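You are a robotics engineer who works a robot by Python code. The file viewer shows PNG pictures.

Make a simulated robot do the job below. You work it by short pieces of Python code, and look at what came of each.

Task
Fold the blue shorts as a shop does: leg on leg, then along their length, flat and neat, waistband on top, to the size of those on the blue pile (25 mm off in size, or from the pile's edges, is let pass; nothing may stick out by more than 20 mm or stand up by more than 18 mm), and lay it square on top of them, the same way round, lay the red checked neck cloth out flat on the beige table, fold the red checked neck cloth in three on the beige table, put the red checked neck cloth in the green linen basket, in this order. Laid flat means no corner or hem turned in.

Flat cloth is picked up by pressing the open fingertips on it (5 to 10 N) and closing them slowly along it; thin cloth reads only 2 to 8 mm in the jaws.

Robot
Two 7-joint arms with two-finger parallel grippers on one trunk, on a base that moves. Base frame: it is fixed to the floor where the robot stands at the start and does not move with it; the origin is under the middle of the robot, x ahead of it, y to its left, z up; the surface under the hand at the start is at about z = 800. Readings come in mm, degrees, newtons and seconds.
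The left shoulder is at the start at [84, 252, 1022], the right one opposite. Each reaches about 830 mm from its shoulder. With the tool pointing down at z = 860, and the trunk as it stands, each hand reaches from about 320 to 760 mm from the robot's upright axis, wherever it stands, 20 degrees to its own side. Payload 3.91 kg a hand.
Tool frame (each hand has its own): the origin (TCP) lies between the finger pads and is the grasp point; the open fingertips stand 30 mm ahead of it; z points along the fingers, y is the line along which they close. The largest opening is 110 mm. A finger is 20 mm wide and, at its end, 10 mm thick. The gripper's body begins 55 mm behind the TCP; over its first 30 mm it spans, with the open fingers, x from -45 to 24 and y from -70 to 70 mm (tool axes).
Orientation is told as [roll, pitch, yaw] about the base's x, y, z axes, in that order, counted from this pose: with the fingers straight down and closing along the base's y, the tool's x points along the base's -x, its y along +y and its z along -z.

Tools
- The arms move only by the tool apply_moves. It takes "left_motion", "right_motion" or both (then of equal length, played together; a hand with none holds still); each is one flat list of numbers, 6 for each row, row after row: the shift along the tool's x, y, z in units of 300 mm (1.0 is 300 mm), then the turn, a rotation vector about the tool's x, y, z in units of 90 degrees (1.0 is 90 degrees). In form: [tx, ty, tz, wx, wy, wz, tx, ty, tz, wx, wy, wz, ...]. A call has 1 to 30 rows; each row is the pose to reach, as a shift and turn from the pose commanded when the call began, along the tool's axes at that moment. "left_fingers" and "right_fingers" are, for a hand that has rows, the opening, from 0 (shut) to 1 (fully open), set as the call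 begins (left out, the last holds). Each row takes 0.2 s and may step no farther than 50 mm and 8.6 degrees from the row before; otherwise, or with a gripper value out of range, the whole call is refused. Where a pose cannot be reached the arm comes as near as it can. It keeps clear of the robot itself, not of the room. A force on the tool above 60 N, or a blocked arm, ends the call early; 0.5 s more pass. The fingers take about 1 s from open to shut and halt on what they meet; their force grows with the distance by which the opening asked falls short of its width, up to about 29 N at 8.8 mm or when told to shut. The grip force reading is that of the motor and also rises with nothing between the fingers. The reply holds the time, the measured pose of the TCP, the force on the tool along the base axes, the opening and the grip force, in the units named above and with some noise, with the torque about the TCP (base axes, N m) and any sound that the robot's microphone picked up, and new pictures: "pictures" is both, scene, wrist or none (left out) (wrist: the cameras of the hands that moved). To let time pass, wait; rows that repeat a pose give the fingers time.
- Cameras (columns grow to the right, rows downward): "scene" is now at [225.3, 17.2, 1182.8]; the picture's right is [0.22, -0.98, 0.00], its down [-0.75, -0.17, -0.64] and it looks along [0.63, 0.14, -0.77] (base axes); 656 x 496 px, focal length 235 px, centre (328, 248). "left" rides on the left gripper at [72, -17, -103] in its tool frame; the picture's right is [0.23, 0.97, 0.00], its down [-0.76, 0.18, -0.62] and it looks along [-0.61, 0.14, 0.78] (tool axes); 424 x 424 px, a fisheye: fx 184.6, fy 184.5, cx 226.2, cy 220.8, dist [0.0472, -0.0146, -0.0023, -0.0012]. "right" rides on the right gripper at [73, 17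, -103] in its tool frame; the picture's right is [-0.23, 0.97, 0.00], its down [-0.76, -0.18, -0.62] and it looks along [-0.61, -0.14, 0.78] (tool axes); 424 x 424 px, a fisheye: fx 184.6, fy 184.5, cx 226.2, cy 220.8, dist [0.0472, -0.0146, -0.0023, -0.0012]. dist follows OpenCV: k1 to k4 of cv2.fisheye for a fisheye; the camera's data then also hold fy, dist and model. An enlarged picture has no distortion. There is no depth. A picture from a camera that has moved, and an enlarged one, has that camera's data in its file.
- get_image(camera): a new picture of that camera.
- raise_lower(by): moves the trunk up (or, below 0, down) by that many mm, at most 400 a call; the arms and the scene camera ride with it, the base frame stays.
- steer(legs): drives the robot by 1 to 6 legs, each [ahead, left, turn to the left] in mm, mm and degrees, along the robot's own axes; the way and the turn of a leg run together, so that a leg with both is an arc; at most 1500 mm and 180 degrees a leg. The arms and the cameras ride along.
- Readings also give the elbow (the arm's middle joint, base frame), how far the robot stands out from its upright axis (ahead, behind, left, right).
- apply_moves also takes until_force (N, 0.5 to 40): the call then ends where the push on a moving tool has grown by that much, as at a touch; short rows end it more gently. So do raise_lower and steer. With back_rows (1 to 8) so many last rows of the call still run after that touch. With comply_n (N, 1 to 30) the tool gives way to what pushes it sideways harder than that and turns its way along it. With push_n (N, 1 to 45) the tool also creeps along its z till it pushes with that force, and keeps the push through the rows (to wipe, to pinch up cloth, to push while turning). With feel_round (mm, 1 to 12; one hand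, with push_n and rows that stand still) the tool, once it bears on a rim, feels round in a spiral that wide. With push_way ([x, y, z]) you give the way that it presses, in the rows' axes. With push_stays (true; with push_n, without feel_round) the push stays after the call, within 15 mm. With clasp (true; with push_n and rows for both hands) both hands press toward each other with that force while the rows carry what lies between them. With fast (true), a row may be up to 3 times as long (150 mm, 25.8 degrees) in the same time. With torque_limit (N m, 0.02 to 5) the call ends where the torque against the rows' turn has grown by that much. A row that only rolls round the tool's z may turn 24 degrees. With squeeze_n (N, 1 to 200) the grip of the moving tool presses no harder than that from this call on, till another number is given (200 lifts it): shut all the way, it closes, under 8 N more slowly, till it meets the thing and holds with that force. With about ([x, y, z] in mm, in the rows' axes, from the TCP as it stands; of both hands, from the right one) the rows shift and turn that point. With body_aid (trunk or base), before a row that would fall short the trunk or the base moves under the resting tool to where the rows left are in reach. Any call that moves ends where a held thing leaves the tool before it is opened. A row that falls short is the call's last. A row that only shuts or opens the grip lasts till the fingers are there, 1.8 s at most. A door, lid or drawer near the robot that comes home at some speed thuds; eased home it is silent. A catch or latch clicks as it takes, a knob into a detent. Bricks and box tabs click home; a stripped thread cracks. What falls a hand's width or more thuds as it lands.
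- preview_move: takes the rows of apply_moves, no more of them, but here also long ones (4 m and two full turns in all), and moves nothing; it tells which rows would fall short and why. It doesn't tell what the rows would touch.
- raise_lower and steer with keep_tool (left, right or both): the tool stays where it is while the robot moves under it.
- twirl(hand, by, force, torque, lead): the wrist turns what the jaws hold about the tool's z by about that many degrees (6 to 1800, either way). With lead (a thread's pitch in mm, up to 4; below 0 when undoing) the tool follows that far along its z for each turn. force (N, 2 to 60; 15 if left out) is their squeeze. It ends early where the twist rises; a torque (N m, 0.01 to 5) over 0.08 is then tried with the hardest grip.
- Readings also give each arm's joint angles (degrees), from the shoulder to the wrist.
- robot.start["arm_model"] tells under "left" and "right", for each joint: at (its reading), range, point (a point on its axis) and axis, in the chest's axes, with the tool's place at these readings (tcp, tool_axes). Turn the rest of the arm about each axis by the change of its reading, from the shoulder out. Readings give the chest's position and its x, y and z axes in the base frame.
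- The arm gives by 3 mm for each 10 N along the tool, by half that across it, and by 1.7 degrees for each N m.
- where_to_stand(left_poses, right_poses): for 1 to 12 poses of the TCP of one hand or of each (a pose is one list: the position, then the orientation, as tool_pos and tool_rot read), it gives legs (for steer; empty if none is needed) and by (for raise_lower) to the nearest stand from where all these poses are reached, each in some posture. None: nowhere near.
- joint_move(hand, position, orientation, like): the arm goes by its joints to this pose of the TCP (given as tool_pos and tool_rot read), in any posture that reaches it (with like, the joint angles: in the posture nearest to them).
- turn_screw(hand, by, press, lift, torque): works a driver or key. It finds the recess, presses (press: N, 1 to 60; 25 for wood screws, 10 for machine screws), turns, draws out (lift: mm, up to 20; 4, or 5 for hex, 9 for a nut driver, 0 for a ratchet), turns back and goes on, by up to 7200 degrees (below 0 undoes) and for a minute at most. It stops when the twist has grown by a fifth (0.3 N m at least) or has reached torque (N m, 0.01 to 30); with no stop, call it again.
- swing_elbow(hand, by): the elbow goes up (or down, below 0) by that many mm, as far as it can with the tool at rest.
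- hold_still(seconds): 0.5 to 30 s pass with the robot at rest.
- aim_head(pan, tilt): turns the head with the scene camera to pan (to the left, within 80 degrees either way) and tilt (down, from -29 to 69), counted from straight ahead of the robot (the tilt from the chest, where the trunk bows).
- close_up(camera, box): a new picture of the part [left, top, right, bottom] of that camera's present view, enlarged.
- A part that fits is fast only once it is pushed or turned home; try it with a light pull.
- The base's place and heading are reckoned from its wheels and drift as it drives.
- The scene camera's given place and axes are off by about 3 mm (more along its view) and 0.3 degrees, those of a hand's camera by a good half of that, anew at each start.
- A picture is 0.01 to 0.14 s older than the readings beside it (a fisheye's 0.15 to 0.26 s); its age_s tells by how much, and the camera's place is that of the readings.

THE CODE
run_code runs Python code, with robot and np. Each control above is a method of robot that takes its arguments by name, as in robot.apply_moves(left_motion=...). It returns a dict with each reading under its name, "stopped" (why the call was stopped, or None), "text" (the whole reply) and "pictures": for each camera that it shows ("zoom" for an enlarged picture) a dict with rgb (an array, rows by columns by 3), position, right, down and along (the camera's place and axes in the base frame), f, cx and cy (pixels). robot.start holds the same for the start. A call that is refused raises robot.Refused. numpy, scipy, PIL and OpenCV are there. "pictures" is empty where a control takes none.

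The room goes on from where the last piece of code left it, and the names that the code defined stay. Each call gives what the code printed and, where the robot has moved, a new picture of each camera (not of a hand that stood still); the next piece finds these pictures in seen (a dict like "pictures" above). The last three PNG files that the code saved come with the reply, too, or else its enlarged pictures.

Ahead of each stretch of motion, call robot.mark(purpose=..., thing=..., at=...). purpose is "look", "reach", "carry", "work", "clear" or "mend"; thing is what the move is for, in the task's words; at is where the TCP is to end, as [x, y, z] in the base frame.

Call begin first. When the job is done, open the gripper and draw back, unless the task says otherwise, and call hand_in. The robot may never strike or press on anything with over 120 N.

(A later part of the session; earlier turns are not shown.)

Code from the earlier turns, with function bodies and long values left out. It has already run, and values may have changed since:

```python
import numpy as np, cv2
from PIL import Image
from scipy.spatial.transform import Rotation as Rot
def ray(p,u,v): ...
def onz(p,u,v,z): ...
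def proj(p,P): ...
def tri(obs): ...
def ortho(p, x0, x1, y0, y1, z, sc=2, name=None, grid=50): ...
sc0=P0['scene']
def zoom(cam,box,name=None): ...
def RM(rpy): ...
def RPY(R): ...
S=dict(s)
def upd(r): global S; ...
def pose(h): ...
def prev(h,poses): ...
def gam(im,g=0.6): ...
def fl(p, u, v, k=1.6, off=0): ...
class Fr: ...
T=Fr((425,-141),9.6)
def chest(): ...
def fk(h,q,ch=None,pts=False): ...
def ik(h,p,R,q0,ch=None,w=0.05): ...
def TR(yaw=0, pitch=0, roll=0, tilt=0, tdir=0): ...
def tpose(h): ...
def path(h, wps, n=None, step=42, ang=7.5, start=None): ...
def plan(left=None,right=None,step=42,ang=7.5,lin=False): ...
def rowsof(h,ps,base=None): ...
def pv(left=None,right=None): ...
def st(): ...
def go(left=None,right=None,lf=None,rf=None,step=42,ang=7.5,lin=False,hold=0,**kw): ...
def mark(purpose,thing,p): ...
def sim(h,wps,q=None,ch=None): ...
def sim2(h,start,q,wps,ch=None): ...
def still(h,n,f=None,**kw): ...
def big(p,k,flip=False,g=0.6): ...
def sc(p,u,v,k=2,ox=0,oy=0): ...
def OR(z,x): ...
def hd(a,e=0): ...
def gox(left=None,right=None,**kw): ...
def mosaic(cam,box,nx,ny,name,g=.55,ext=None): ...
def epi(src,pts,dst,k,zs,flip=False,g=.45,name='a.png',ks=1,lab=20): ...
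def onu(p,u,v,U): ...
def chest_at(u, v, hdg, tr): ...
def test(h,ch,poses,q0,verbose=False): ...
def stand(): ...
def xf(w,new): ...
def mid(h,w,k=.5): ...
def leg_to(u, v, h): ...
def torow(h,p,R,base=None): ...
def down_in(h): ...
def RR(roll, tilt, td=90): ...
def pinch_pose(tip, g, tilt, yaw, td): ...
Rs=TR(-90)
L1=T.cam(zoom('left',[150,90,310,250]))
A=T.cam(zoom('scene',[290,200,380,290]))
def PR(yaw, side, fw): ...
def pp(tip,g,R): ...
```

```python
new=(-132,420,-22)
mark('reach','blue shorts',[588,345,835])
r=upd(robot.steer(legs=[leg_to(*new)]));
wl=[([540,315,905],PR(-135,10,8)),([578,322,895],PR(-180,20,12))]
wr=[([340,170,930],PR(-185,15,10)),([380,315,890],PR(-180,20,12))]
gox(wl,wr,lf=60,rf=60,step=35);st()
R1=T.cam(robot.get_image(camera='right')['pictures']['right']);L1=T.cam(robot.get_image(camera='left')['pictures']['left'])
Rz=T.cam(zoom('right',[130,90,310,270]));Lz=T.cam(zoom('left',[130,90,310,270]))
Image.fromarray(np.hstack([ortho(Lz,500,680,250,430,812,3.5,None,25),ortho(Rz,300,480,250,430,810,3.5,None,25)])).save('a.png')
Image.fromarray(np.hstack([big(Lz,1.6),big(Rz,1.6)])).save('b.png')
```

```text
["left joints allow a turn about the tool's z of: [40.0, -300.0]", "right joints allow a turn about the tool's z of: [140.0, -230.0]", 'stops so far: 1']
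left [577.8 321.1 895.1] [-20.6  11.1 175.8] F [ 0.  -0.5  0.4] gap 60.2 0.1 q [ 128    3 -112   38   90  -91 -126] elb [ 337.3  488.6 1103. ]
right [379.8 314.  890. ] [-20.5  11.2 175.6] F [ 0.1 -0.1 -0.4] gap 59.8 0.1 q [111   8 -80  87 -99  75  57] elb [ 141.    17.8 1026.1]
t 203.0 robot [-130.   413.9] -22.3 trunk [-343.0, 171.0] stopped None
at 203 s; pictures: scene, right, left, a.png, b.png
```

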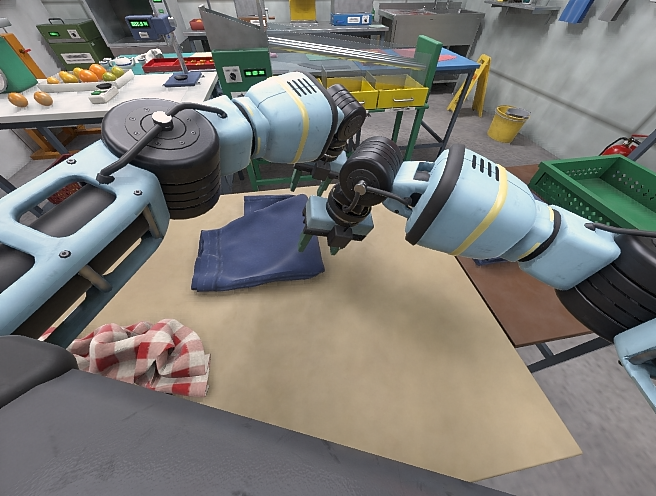

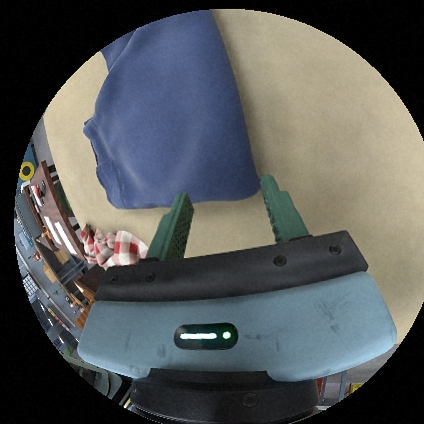

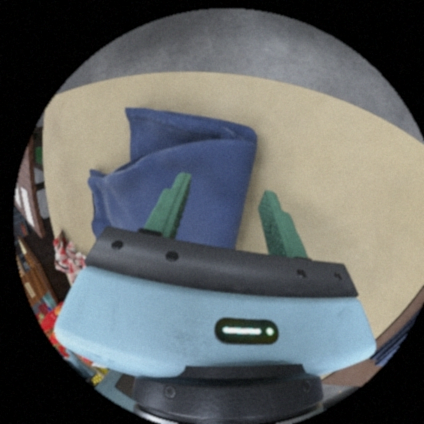

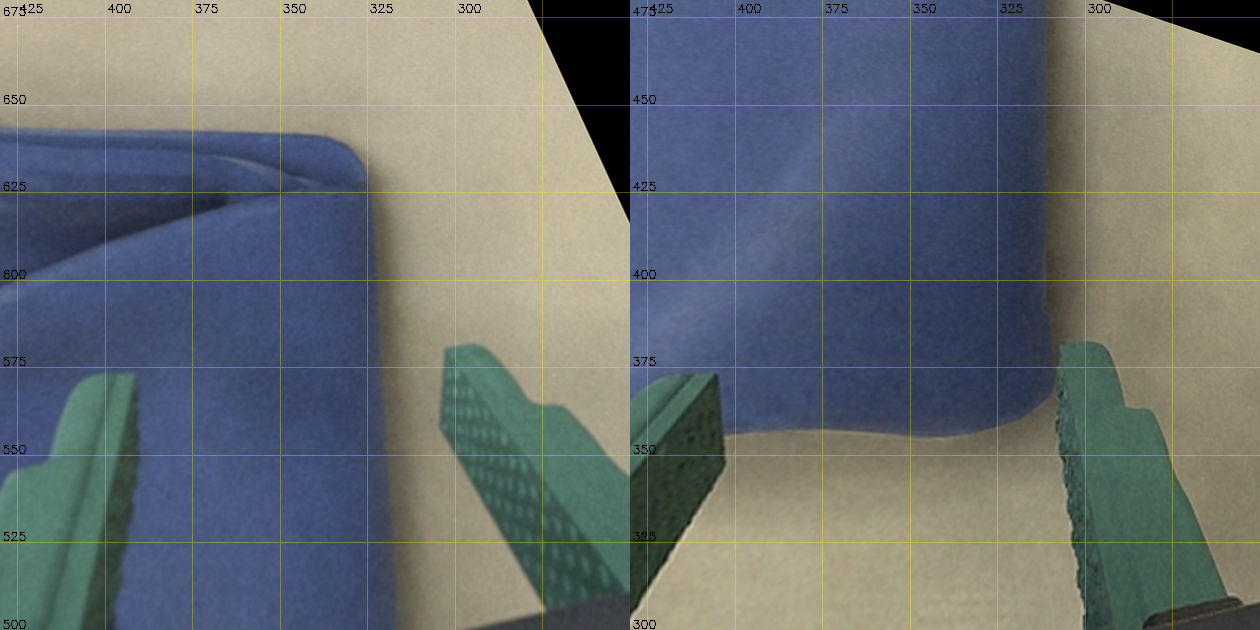

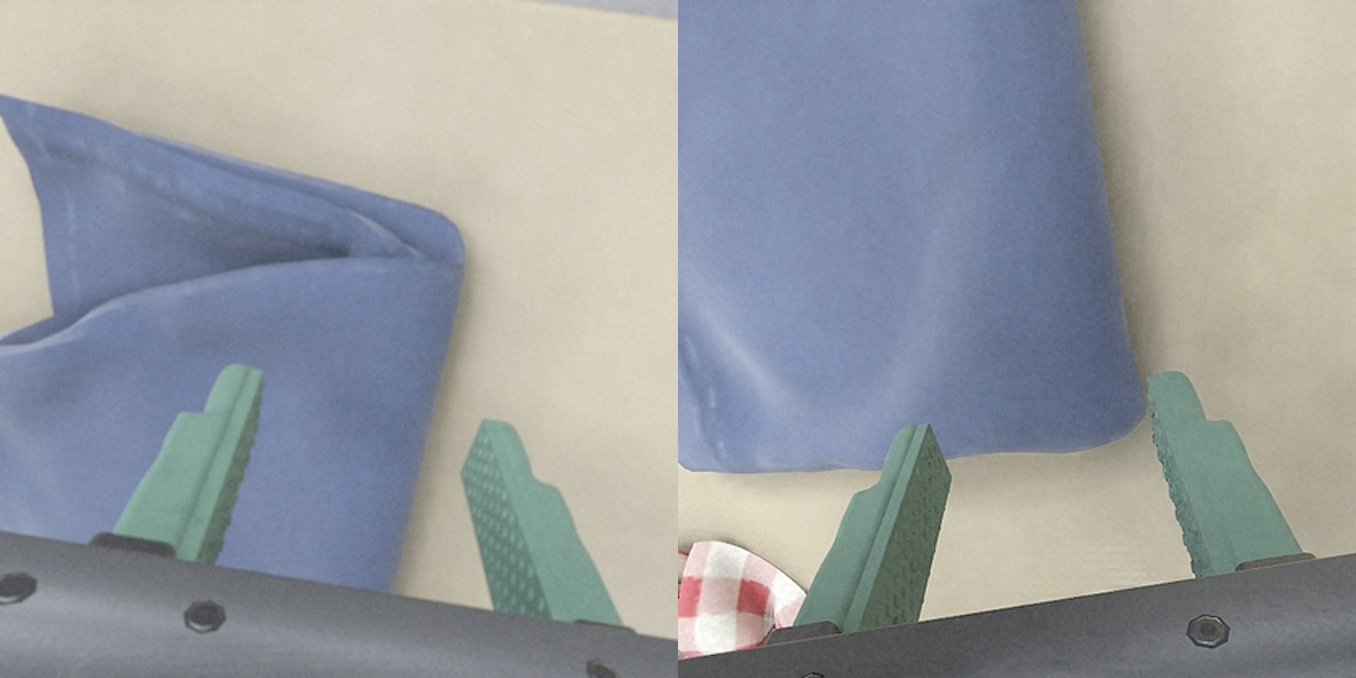

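```python
GL=dict(u=588,vn=321.5,zt=801.0);GR=dict(u=398,vn=311,zt=796.3)
def gp(G,dv,h,g,side,fw=12): return pp([G['u'],G['vn']+dv,G['zt']+h],g,PR(-180,side,fw))
ok=pv([gp(GL,49,30,60,22),gp(GL,47,14.5,12,0)],[gp(GR,49,30,60,22),gp(GR,47,14.5,12,0)]);print(ok)
ims=[]
if 'every' in ok:
    go([gp(GL,49,48,60,22)],[gp(GR,49,48,60,22)],step=20)
    go([gp(GL,49,30,60,22)],[gp(GR,49,30,60,22)],step=8,until_force=6)
    for dv,h,g,side in ((47,15.5,42,14),(47,14.5,27,2)):
        go([gp(GL,dv,h,g,side)],[gp(GR,dv,h,g,side)],lf=g,rf=g,step=8,ang=6)
        print(S['left_wrist_force'],S['right_wrist_force'],S['left_finger_gap'],S['right_finger_gap'],S['stopped'])
        ims.append(np.hstack([big(zoom('left',[165,110,305,250]),1.2),big(zoom('right',[160,110,300,250]),1.2)]))
    Image.fromarray(np.vstack(ims)).save('a.png')
```

```text
every row is in reach
["left joints allow a turn about the tool's z of: [40.0, -300.0]", "right joints allow a turn about the tool's z of: [120.0, -220.0]", 'stops so far: 1']
["left joints allow a turn about the tool's z of: [40.0, -300.0]", "right joints allow a turn about the tool's z of: [120.0, -220.0]", 'stops so far: 1']
["left joints allow a turn about the tool's z of: [50.0, -290.0]", "right joints allow a turn about the tool's z of: [120.0, -230.0]", 'stops so far: 1']
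[0.2, -0.8, 0.2] [0.0, 0.2, -0.3] 41.6 41.6 None
["left joints allow a turn about the tool's z of: [50.0, -290.0]", "right joints allow a turn about the tool's z of: [130.0, -230.0]", 'stops so far: 1']
[-0.2, -1.7, 1.5] [-0.4, -0.8, 0.5] 26.9 27.3 None
at 208 s; pictures: scene, right, left, a.png
```

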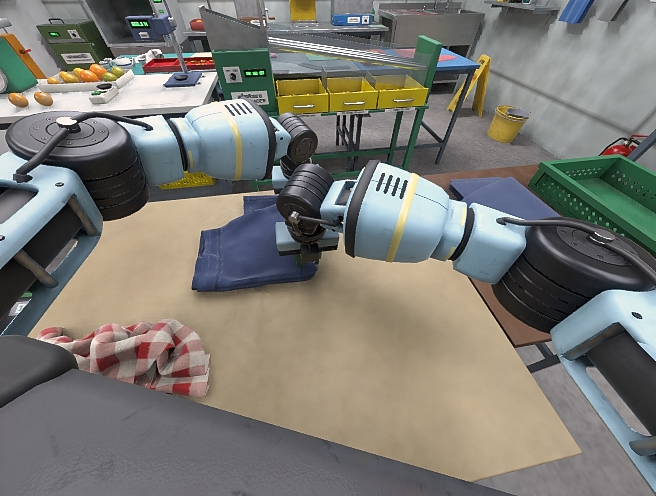

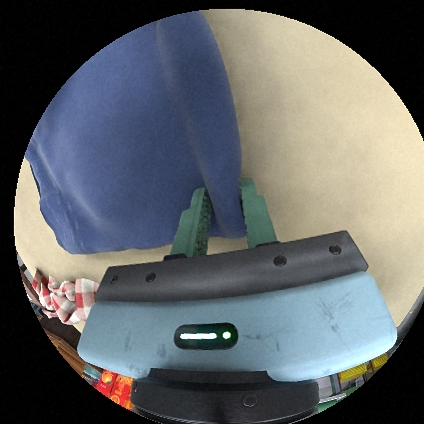

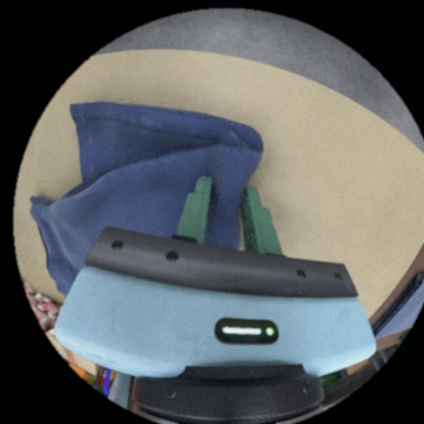

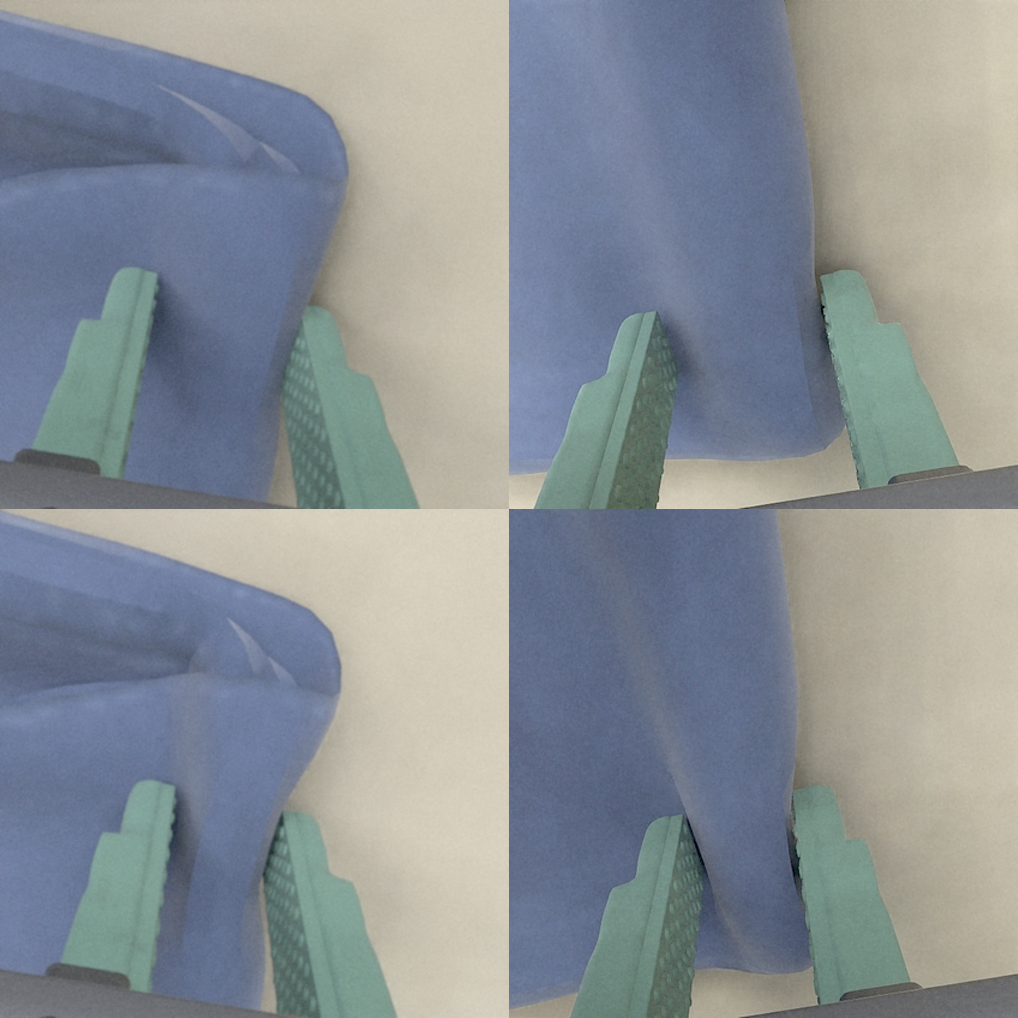

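```python
go([gp(GL,44,13.5,12,2)],[gp(GR,44,13.5,12,2)],lf=0,rf=0,step=8,hold=5,squeeze_n=16)
print(S['left_finger_gap'],S['right_finger_gap'],S['left_gripper_force'],S['right_gripper_force'])
mark('carry','blue shorts',[590,-300,860])
go([gp(GL,48,70,12,4)],[gp(GR,48,70,12,4)],step=15);st()
Image.fromarray(np.hstack([big(zoom('left',[130,80,320,270]),1.6),big(zoom('right',[140,90,320,270]),1.6)])).save('a.png')
A=T.cam(zoom('scene',[180,180,360,316]));Image.fromarray(big(A,1.6,False,.55)).save('b.png')
```

```text
["left joints allow a turn about the tool's z of: [50.0, -290.0]", "right joints allow a turn about the tool's z of: [130.0, -230.0]", 'stops so far: 1']
12.9 14.3 15.7 14.2
["left joints allow a turn about the tool's z of: [50.0, -290.0]", "right joints allow a turn about the tool's z of: [130.0, -230.0]", 'stops so far: 1']
left [581.5 360.6 899.7] [ -4.2  11.5 179.1] F [-0.1 -0.5 -0.2] gap 12.6 15.0 q [ 129   22 -106   62   90  -81 -119] elb [ 363.5  596.6 1117. ]
right [392.7 350.5 894.1] [ -4.   11.5 179.4] F [-0.3  0.1 -1.2] gap 14.0 16.8 q [ 117   -6  -85   75 -103   85   59] elb [ 168.6   92.2 1059. ]
t 211.5 robot [-130.   413.9] -22.3 trunk [-343.0, 171.0] stopped None
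at 212 s; pictures: scene, right, left, a.png, b.png
```

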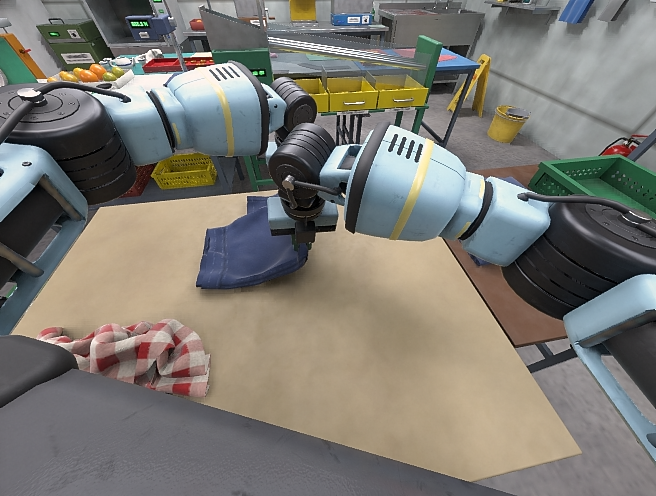

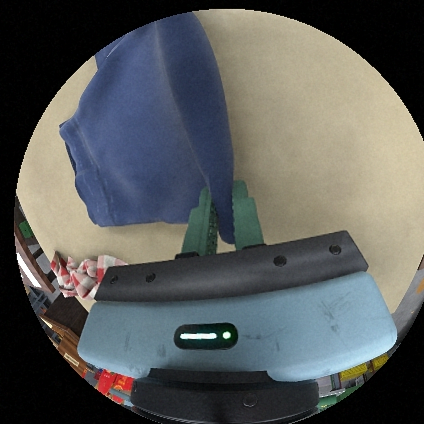

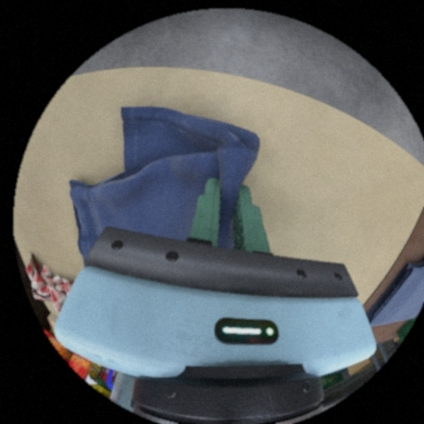

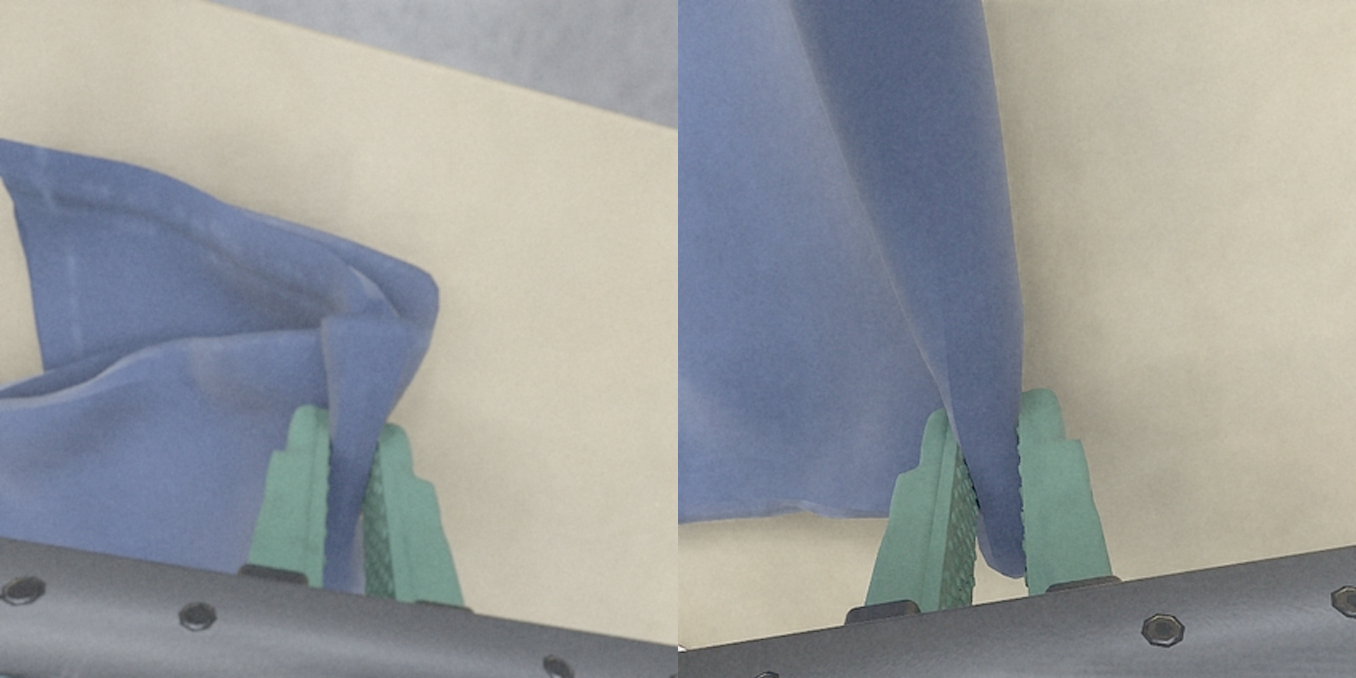

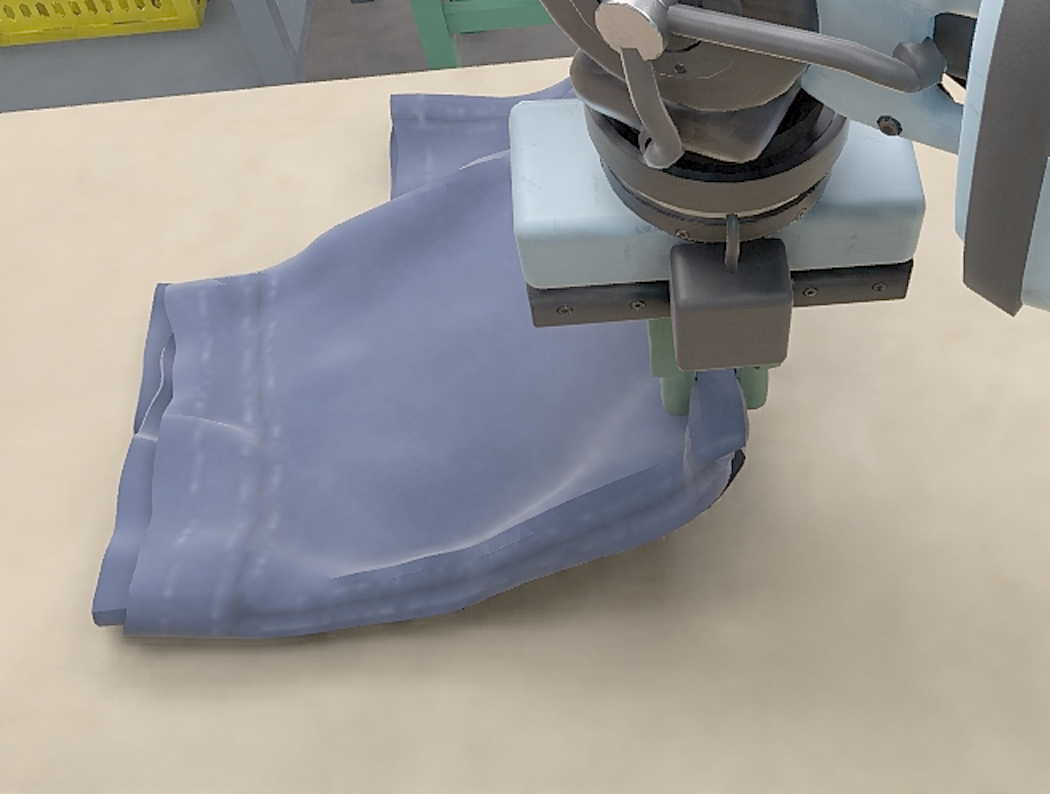

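```python
def two(v,z,sl,sr,fl_=14,fr_=14,du=0): 
    return pp([585+du,v+10,z+4],13,PR(-180,sl,fl_)),pp([395+du,v,z],13,PR(-180,sr,fr_))
def WW(lst): 
    a=[two(*x) for x in lst];return [x[0] for x in a],[x[1] for x in a]
lift=WW([(400,960,8,12),(450,1090,10,25)])
print(pv(*lift))
for new in [(-160,-205,-15),(-160,-205,-20),(-140,-215,-15),(-120,-230,-12)]:
    a,b=WW([(-40,1085,15,35,14,14,-8),(-130,980,20,35,14,14,-8),(-200,915,20,35,14,14,-8),(-295,838,15,35,16,16,-8)])
    print(new,pv(lift[0]+xf(a,new),lift[1]+xf(b,new))[:400])
```

```text
every row is in reach
(-160, -205, -15) left hand would fall short: row 6 (row 6: the arm is stretched; short by 38.0 mm and 2.0 degrees; the last pose is in reach with the trunk moved by -150.0 mm; with body_aid the robot looks for a place from which the rows are in reach)
right hand would fall short: row 3, 4 (row 3: the arm would meet the robot's body; short by 67.0 mm and 12.0 degrees; another posture of the arm reaches the last pos
(-160, -205, -20) right hand would fall short: row 3, 4 (row 3: the arm would meet the robot's body; short by 107.0 mm and 10.0 degrees; another posture of the arm reaches the last pose; with body_aid the robot looks for a place from which the rows are in reach)
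(-140, -215, -15) right hand would fall short: row 3, 4 (row 3: the arm would meet the robot's body; short by 71.0 mm and 12.0 degrees; another posture of the arm reaches the last pose; with body_aid the robot looks for a place from which the rows are in reach)
(-120, -230, -12) right hand would fall short: row 3 (row 3: the arm would meet the robot's body; short by 48.0 mm and 11.0 degrees; another posture of the arm reaches the last pose; with body_aid the robot looks for a place from which the rows are in reach)
at 212 s; pictures: scene
```

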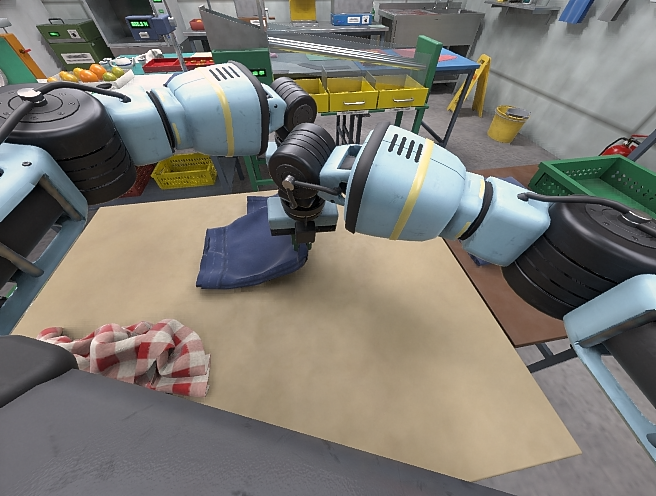

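```python
for sl,sr in ((40,50),(30,55)):
  lift=WW([(400,960,20,25),(440,1090,sl,sr)])
  print(sl,sr,pv(*lift))
  for new in [(-140,-215,-15),(-130,-225,-18),(-110,-225,-12),(-110,-225,-18)]:
    a,b=WW([(-70,1085,sl,sr,14,14,-8),(-130,990,sl,sr,14,14,-8),(-200,915,30,45,14,14,-8),(-295,838,25,35,16,16,-8)])
    print(new,pv(lift[0]+xf(a,new),lift[1]+xf(b,new))[:400])
```

```text
40 50 every row is in reach
(-140, -215, -15) left hand would fall short: row 6 (row 6: the arm would meet the robot's body; short by 33.0 mm and 1.0 degrees; the last pose is in reach with the trunk moved by -150.0 mm; with body_aid the robot looks for a place from which the rows are in reach)
(-130, -225, -18) every row is in reach
(-110, -225, -12) every row is in reach
(-110, -225, -18) every row is in reach
30 55 every row is in reach
(-140, -215, -15) left hand would fall short: row 6 (row 6: the arm would meet the robot's body; short by 33.0 mm and 1.0 degrees; the last pose is in reach with the trunk moved by -150.0 mm; with body_aid the robot looks for a place from which the rows are in reach)
(-130, -225, -18) every row is in reach
(-110, -225, -12) every row is in reach
(-110, -225, -18) every row is in reach
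at 212 s; pictures: scene
```

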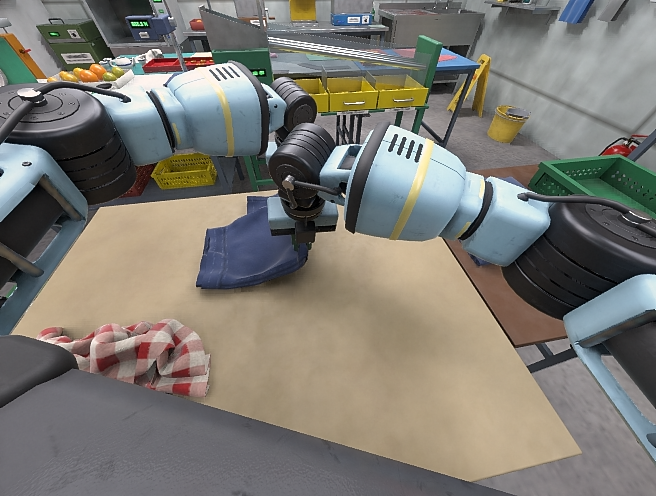

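```python
print(T.t(onz(sc0,470,275,10)),T.t(onz(sc0,505,362,10)),T.t(onz(sc0,530,345,20)),T.t(onz(sc0,368,392,10)))
lift=WW([(420,950,22,25),(480,1040,34,42),(520,1095,40,50)])
gox(*lift,step=25,ang=6);st()
A=T.cam(zoom('scene',[130,80,390,320]));Image.fromarray(big(A,1.5,False,.55)).save('b.png')
Image.fromarray(np.hstack([big(zoom('left',[130,80,320,270]),1.6),big(zoom('right',[140,90,320,270]),1.6)])).save('a.png')
```

```text
[ 652.7 -611.7   10. ] [ 171.3 -613.7   10. ] [ 252.8 -759.3   20. ] [15.1 27.1 10. ]
["left joints allow a turn about the tool's z of: [30.0, -310.0]", "right joints allow a turn about the tool's z of: [100.0, -20.0]", 'stops so far: 1']
left [ 577.4  506.8 1117.1] [-40.7  11.  171.2] F [-1.2 -0.1 -0.2] gap 12.6 14.7 q [ 153   24 -118   62   84 -113 -139] elb [ 330.4  621.6 1231. ]
right [ 386.9  493.7 1109.1] [-50.9   9.4 169.3] F [ 1.8  0.4 -1.3] gap 11.9 15.0 q [120 -14 -59  71 -92  68  66] elb [ 175.7  132.7 1086. ]
t 214.2 robot [-130.   413.9] -22.3 trunk [-343.0, 171.0] stopped None
at 215 s; pictures: scene, right, left, b.png, a.png
```

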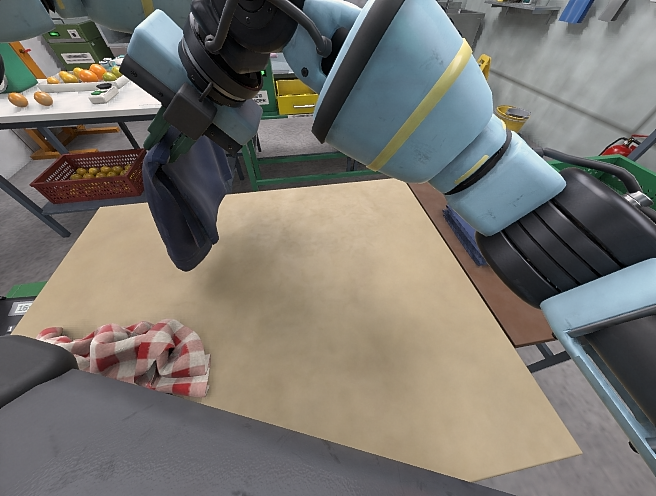

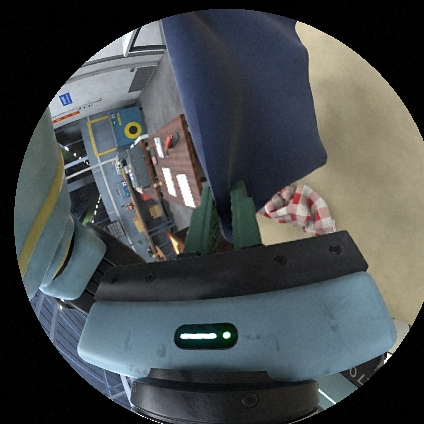

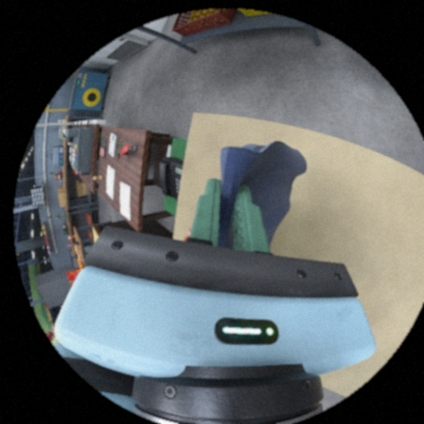

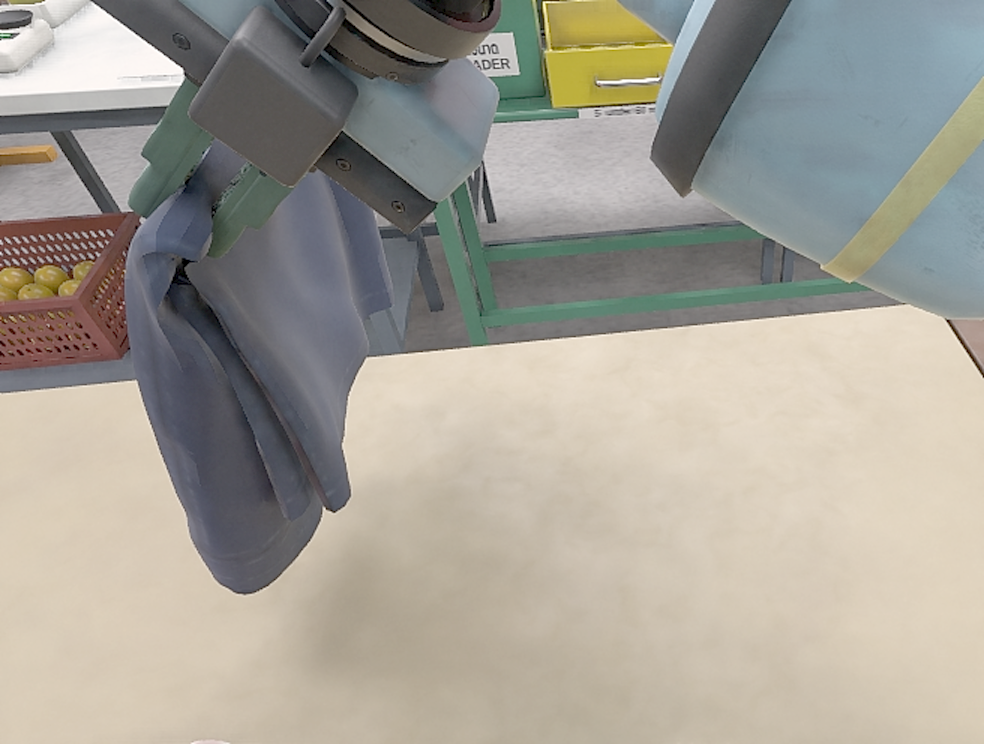

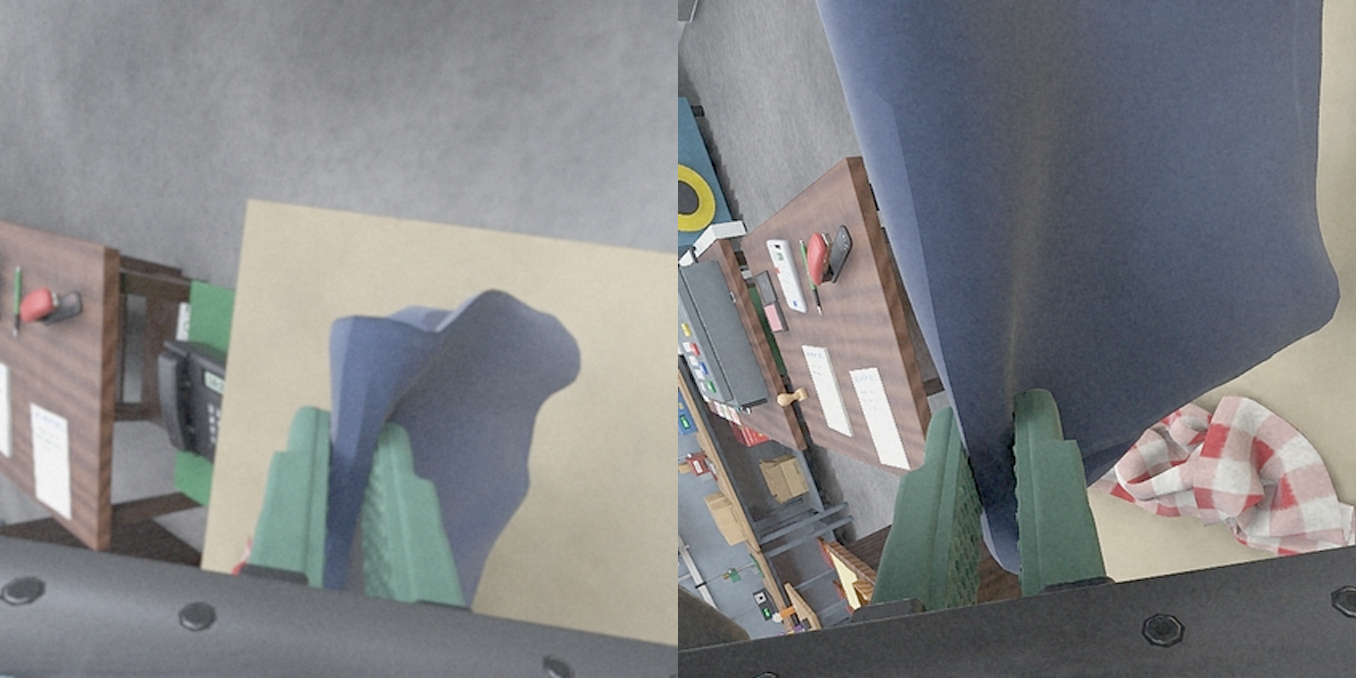

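```python
Rz=T.cam(zoom('right',[140,90,320,270]))
print(tri([sc(A,335,512,1.5),sc(Rz,1335,318,1.6,678)]))
for n,uv,U in (('waist',(240,595),350),('waist',(240,595),370),('leg1',(290,520),390),('leg2',(335,512),390),('far hem',(390,305),640),('far hem',(368,350),600),('mid',(150,420),355)): print(n,onu(*sc(A,*uv,1.5),U))
```

```text
(array([381.2, 515.1, 915.7]), [8.958790840744182, 8.958790840744163])
waist [350.  582.2 891.6]
waist [370.  598.3 866.6]
leg1 [390.  555.3 907.5]
leg2 [390.  528.2 909.8]
far hem [640.  528.2 891.5]
far hem [600.  546.1 876.9]
mid [ 355.   562.7 1020.4]
at 218 s; pictures: 409_zoom.png
```

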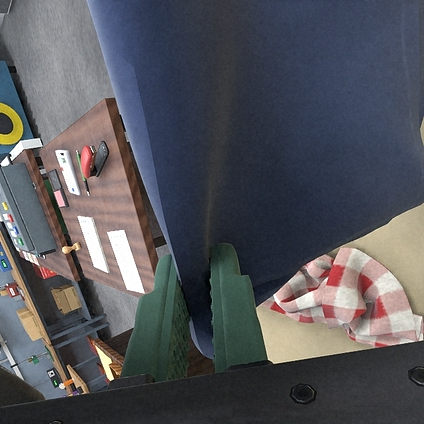

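```python
def legs_via(pts):
    u0,v0,h0=stand();out=[]
    for u,v,h in pts:
        d=np.radians(h-h0);D=np.array([u-u0,v-v0]);a=np.radians(h0)+d/2
        k=1 if abs(d)<1e-6 else (d/2)/np.sin(d/2)
        out.append([float(k*(D[0]*np.cos(a)+D[1]*np.sin(a))),float(k*(-D[0]*np.sin(a)+D[1]*np.cos(a))),float(h-h0)]);u0,v0,h0=u,v,h
    return out
mark('carry','blue shorts',[585,-300,850])
r=upd(robot.steer(legs=legs_via([(-290,240,-18),(-290,-150,-18),(-135,-215,-18)])));st()
```

```text
left [ 555.2  -74.2 1116.9] [-40.8  10.8 175. ] F [-0.7 -0.1 -0.3] gap 12.6 14.3 q [ 153   24 -118   62   84 -113 -140] elb [ 299.8   22.2 1231.1]
right [ 366.7 -101.8 1108.1] [-50.9   9.3 173.5] F [ 1.2  0.3 -1. ] gap 11.9 15.0 q [120 -14 -59  71 -92  68  66] elb [ 181. -477. 1085.]
t 230.0 robot [-144.5 -215.1] -18.0 trunk [-343.0, 172.0] stopped stopped in leg 3: the robot was blocked (the scanner: something stands in the base's way); the commanded pose is now the measured one
at 230 s; pictures: scene, right, left
```

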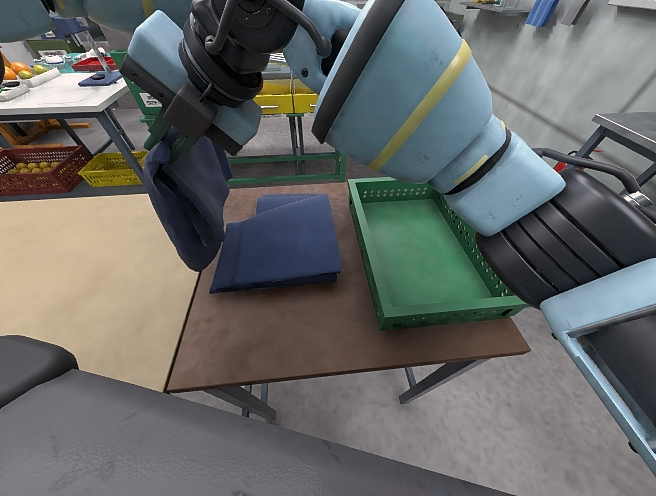

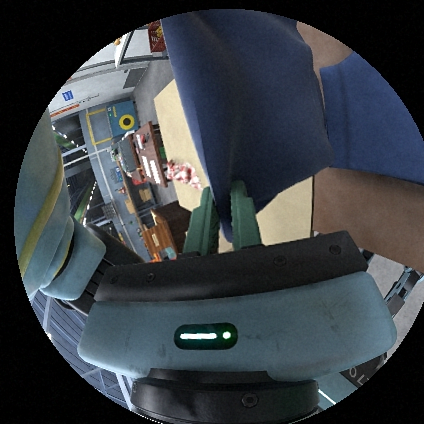

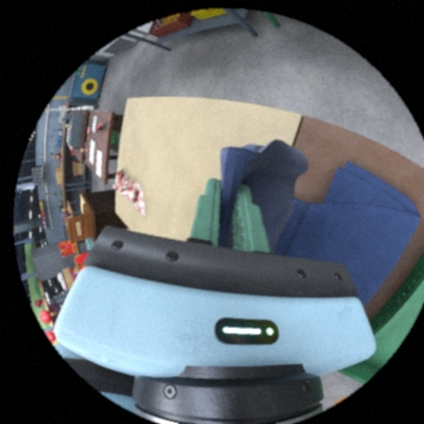

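```python
import inspect
print(st())
ps = robot.get_image(camera="scene")['pictures']['scene']
pl = robot.get_image(camera="left")['pictures']['left']
pr = robot.get_image(camera="right")['pictures']['right']
from PIL import Image
Image.fromarray(ps['rgb']).resize((1312,992),Image.LANCZOS).save('s.png')
Image.fromarray(np.hstack([pl['rgb'],pr['rgb']])).resize((1696,848),Image.LANCZOS).save('w.png')
```

```text
left [ 555.2  -74.2 1116.9] [-40.8  10.8 175. ] F [-0.7 -0.1 -0.3] gap 12.6 14.3 q [ 153   24 -118   62   84 -113 -140] elb [ 299.8   22.2 1231.1]
right [ 366.7 -101.8 1108.1] [-50.9   9.3 173.5] F [ 1.2  0.3 -1. ] gap 11.9 15.0 q [120 -14 -59  71 -92  68  66] elb [ 181. -477. 1085.]
t 230.0 robot [-144.5 -215.1] -18.0 trunk [-343.0, 172.0] stopped stopped in leg 3: the robot was blocked (the scanner: something stands in the base's way); the commanded pose is now the measured one
None
at 231 s; pictures: s.png, w.png
```

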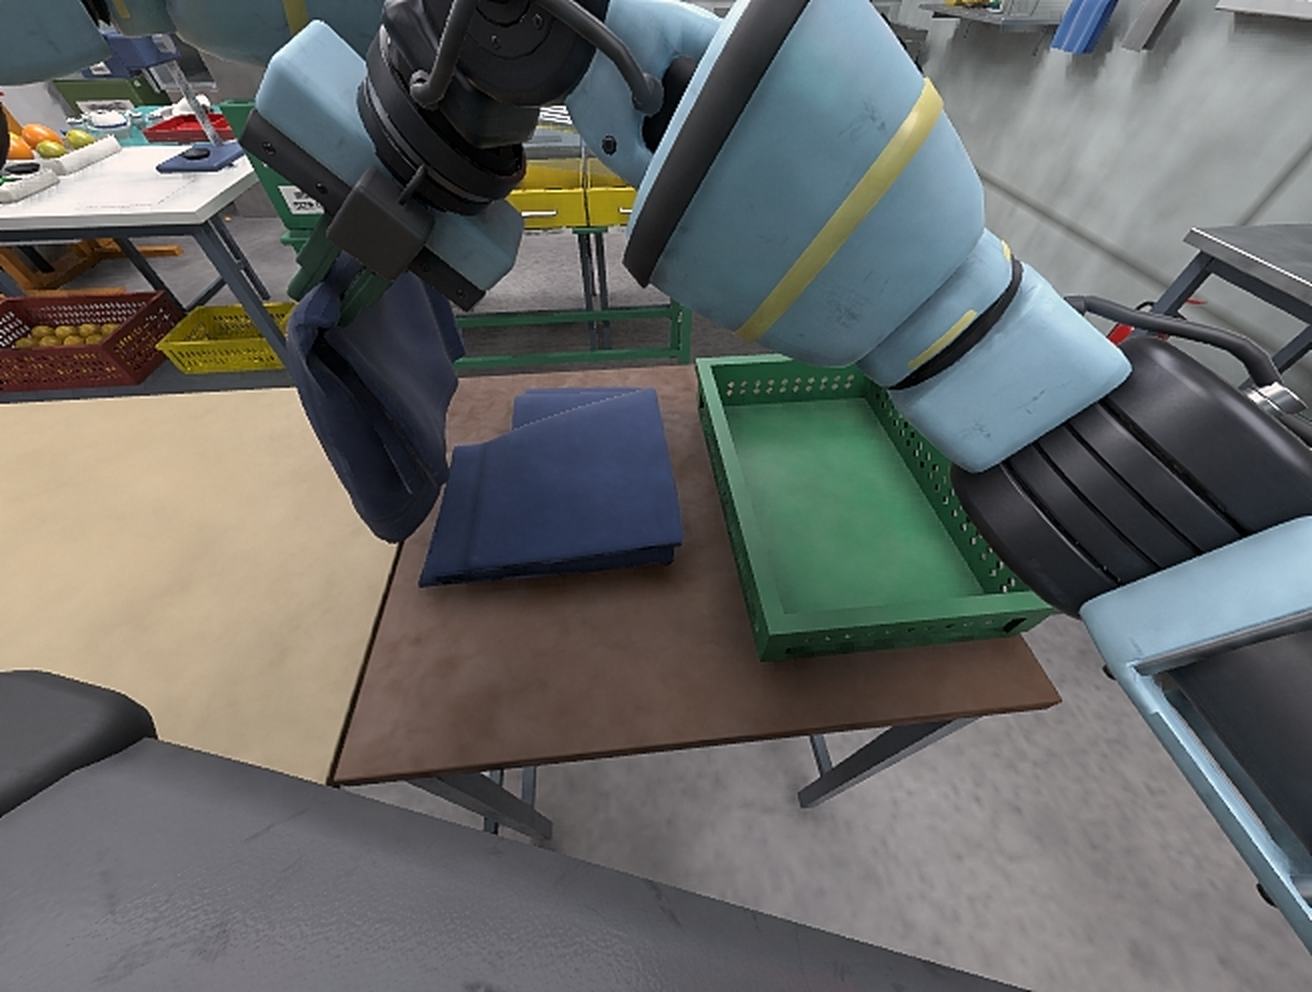

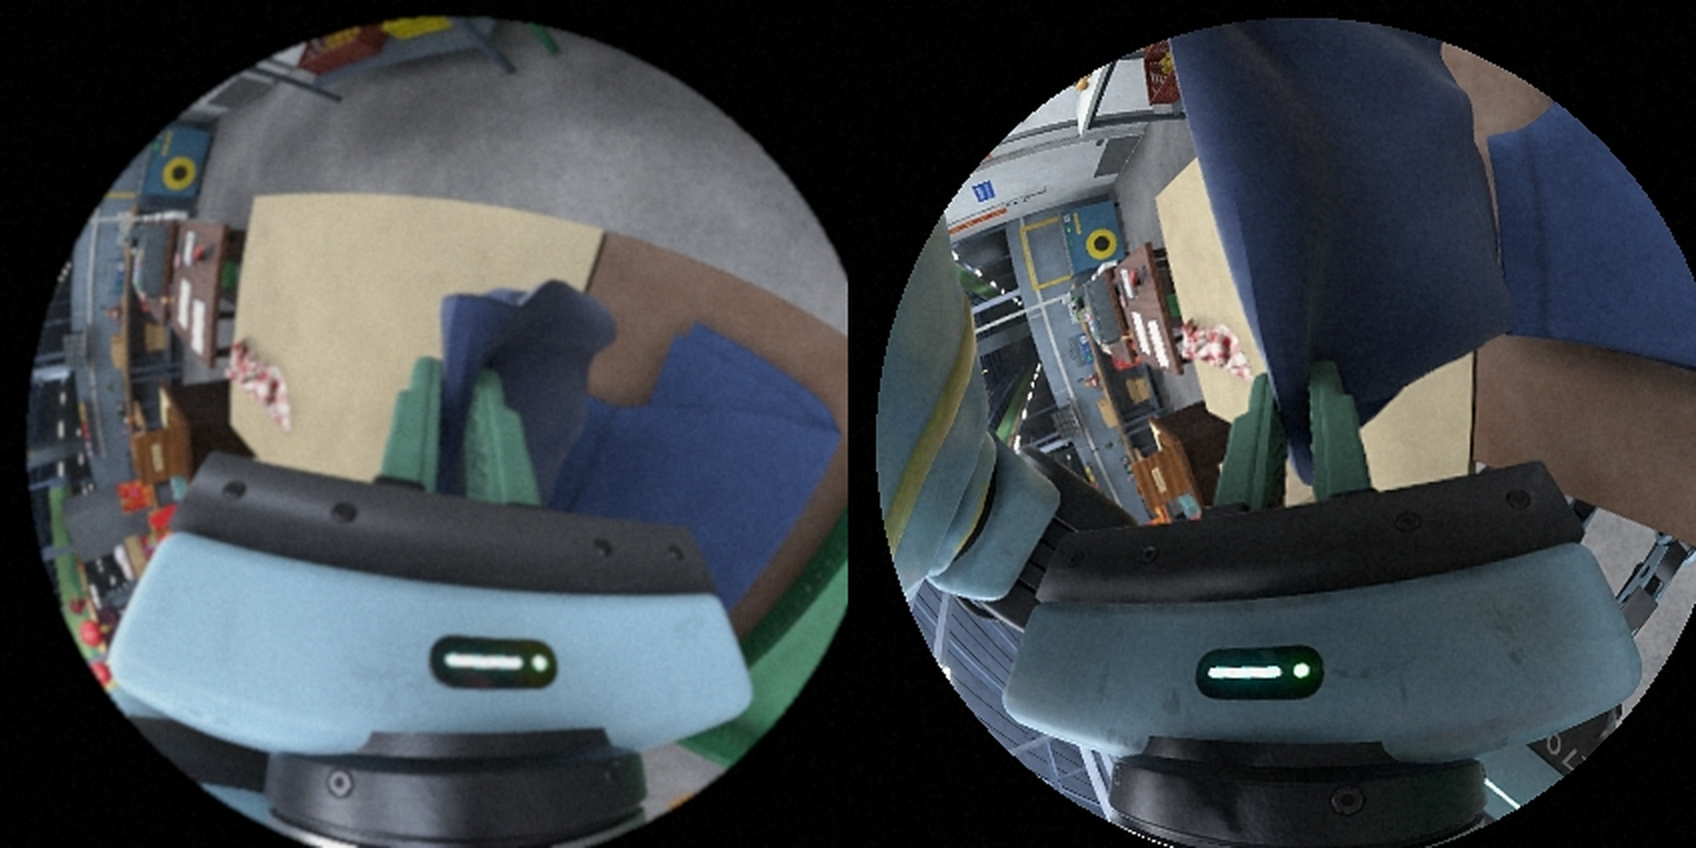

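```python
z1=zoom('scene',[190,170,380,313],'z1.png')
print(z1['rgb'].shape)
Z=T.cam(z1)
im=ortho(Z,280,700,-400,30,820,2.4,None,50)
Image.fromarray(gam(im,0.6)).save('o.png')
Image.fromarray(gam(cv2.resize(z1['rgb'],None,fx=2,fy=2,interpolation=cv2.INTER_CUBIC),0.6)).save('z1.png')
P=T.cam(ps)
for nm,(u,v) in dict(bnl=(334,783),bnr=(1061,703),gapfar=(402,545)).items():
    print(nm,onz(*sc(P,u,v),801).round())
print(P['position'])
```

```text
(496, 656, 3)
bnl [150.  -7. 801.]
bnr [ 155. -637.  801.]
gapfar [385.  -3. 801.]
[  59.2 -262.9 1244. ]
at 231 s; pictures: o.png, z1.png
```

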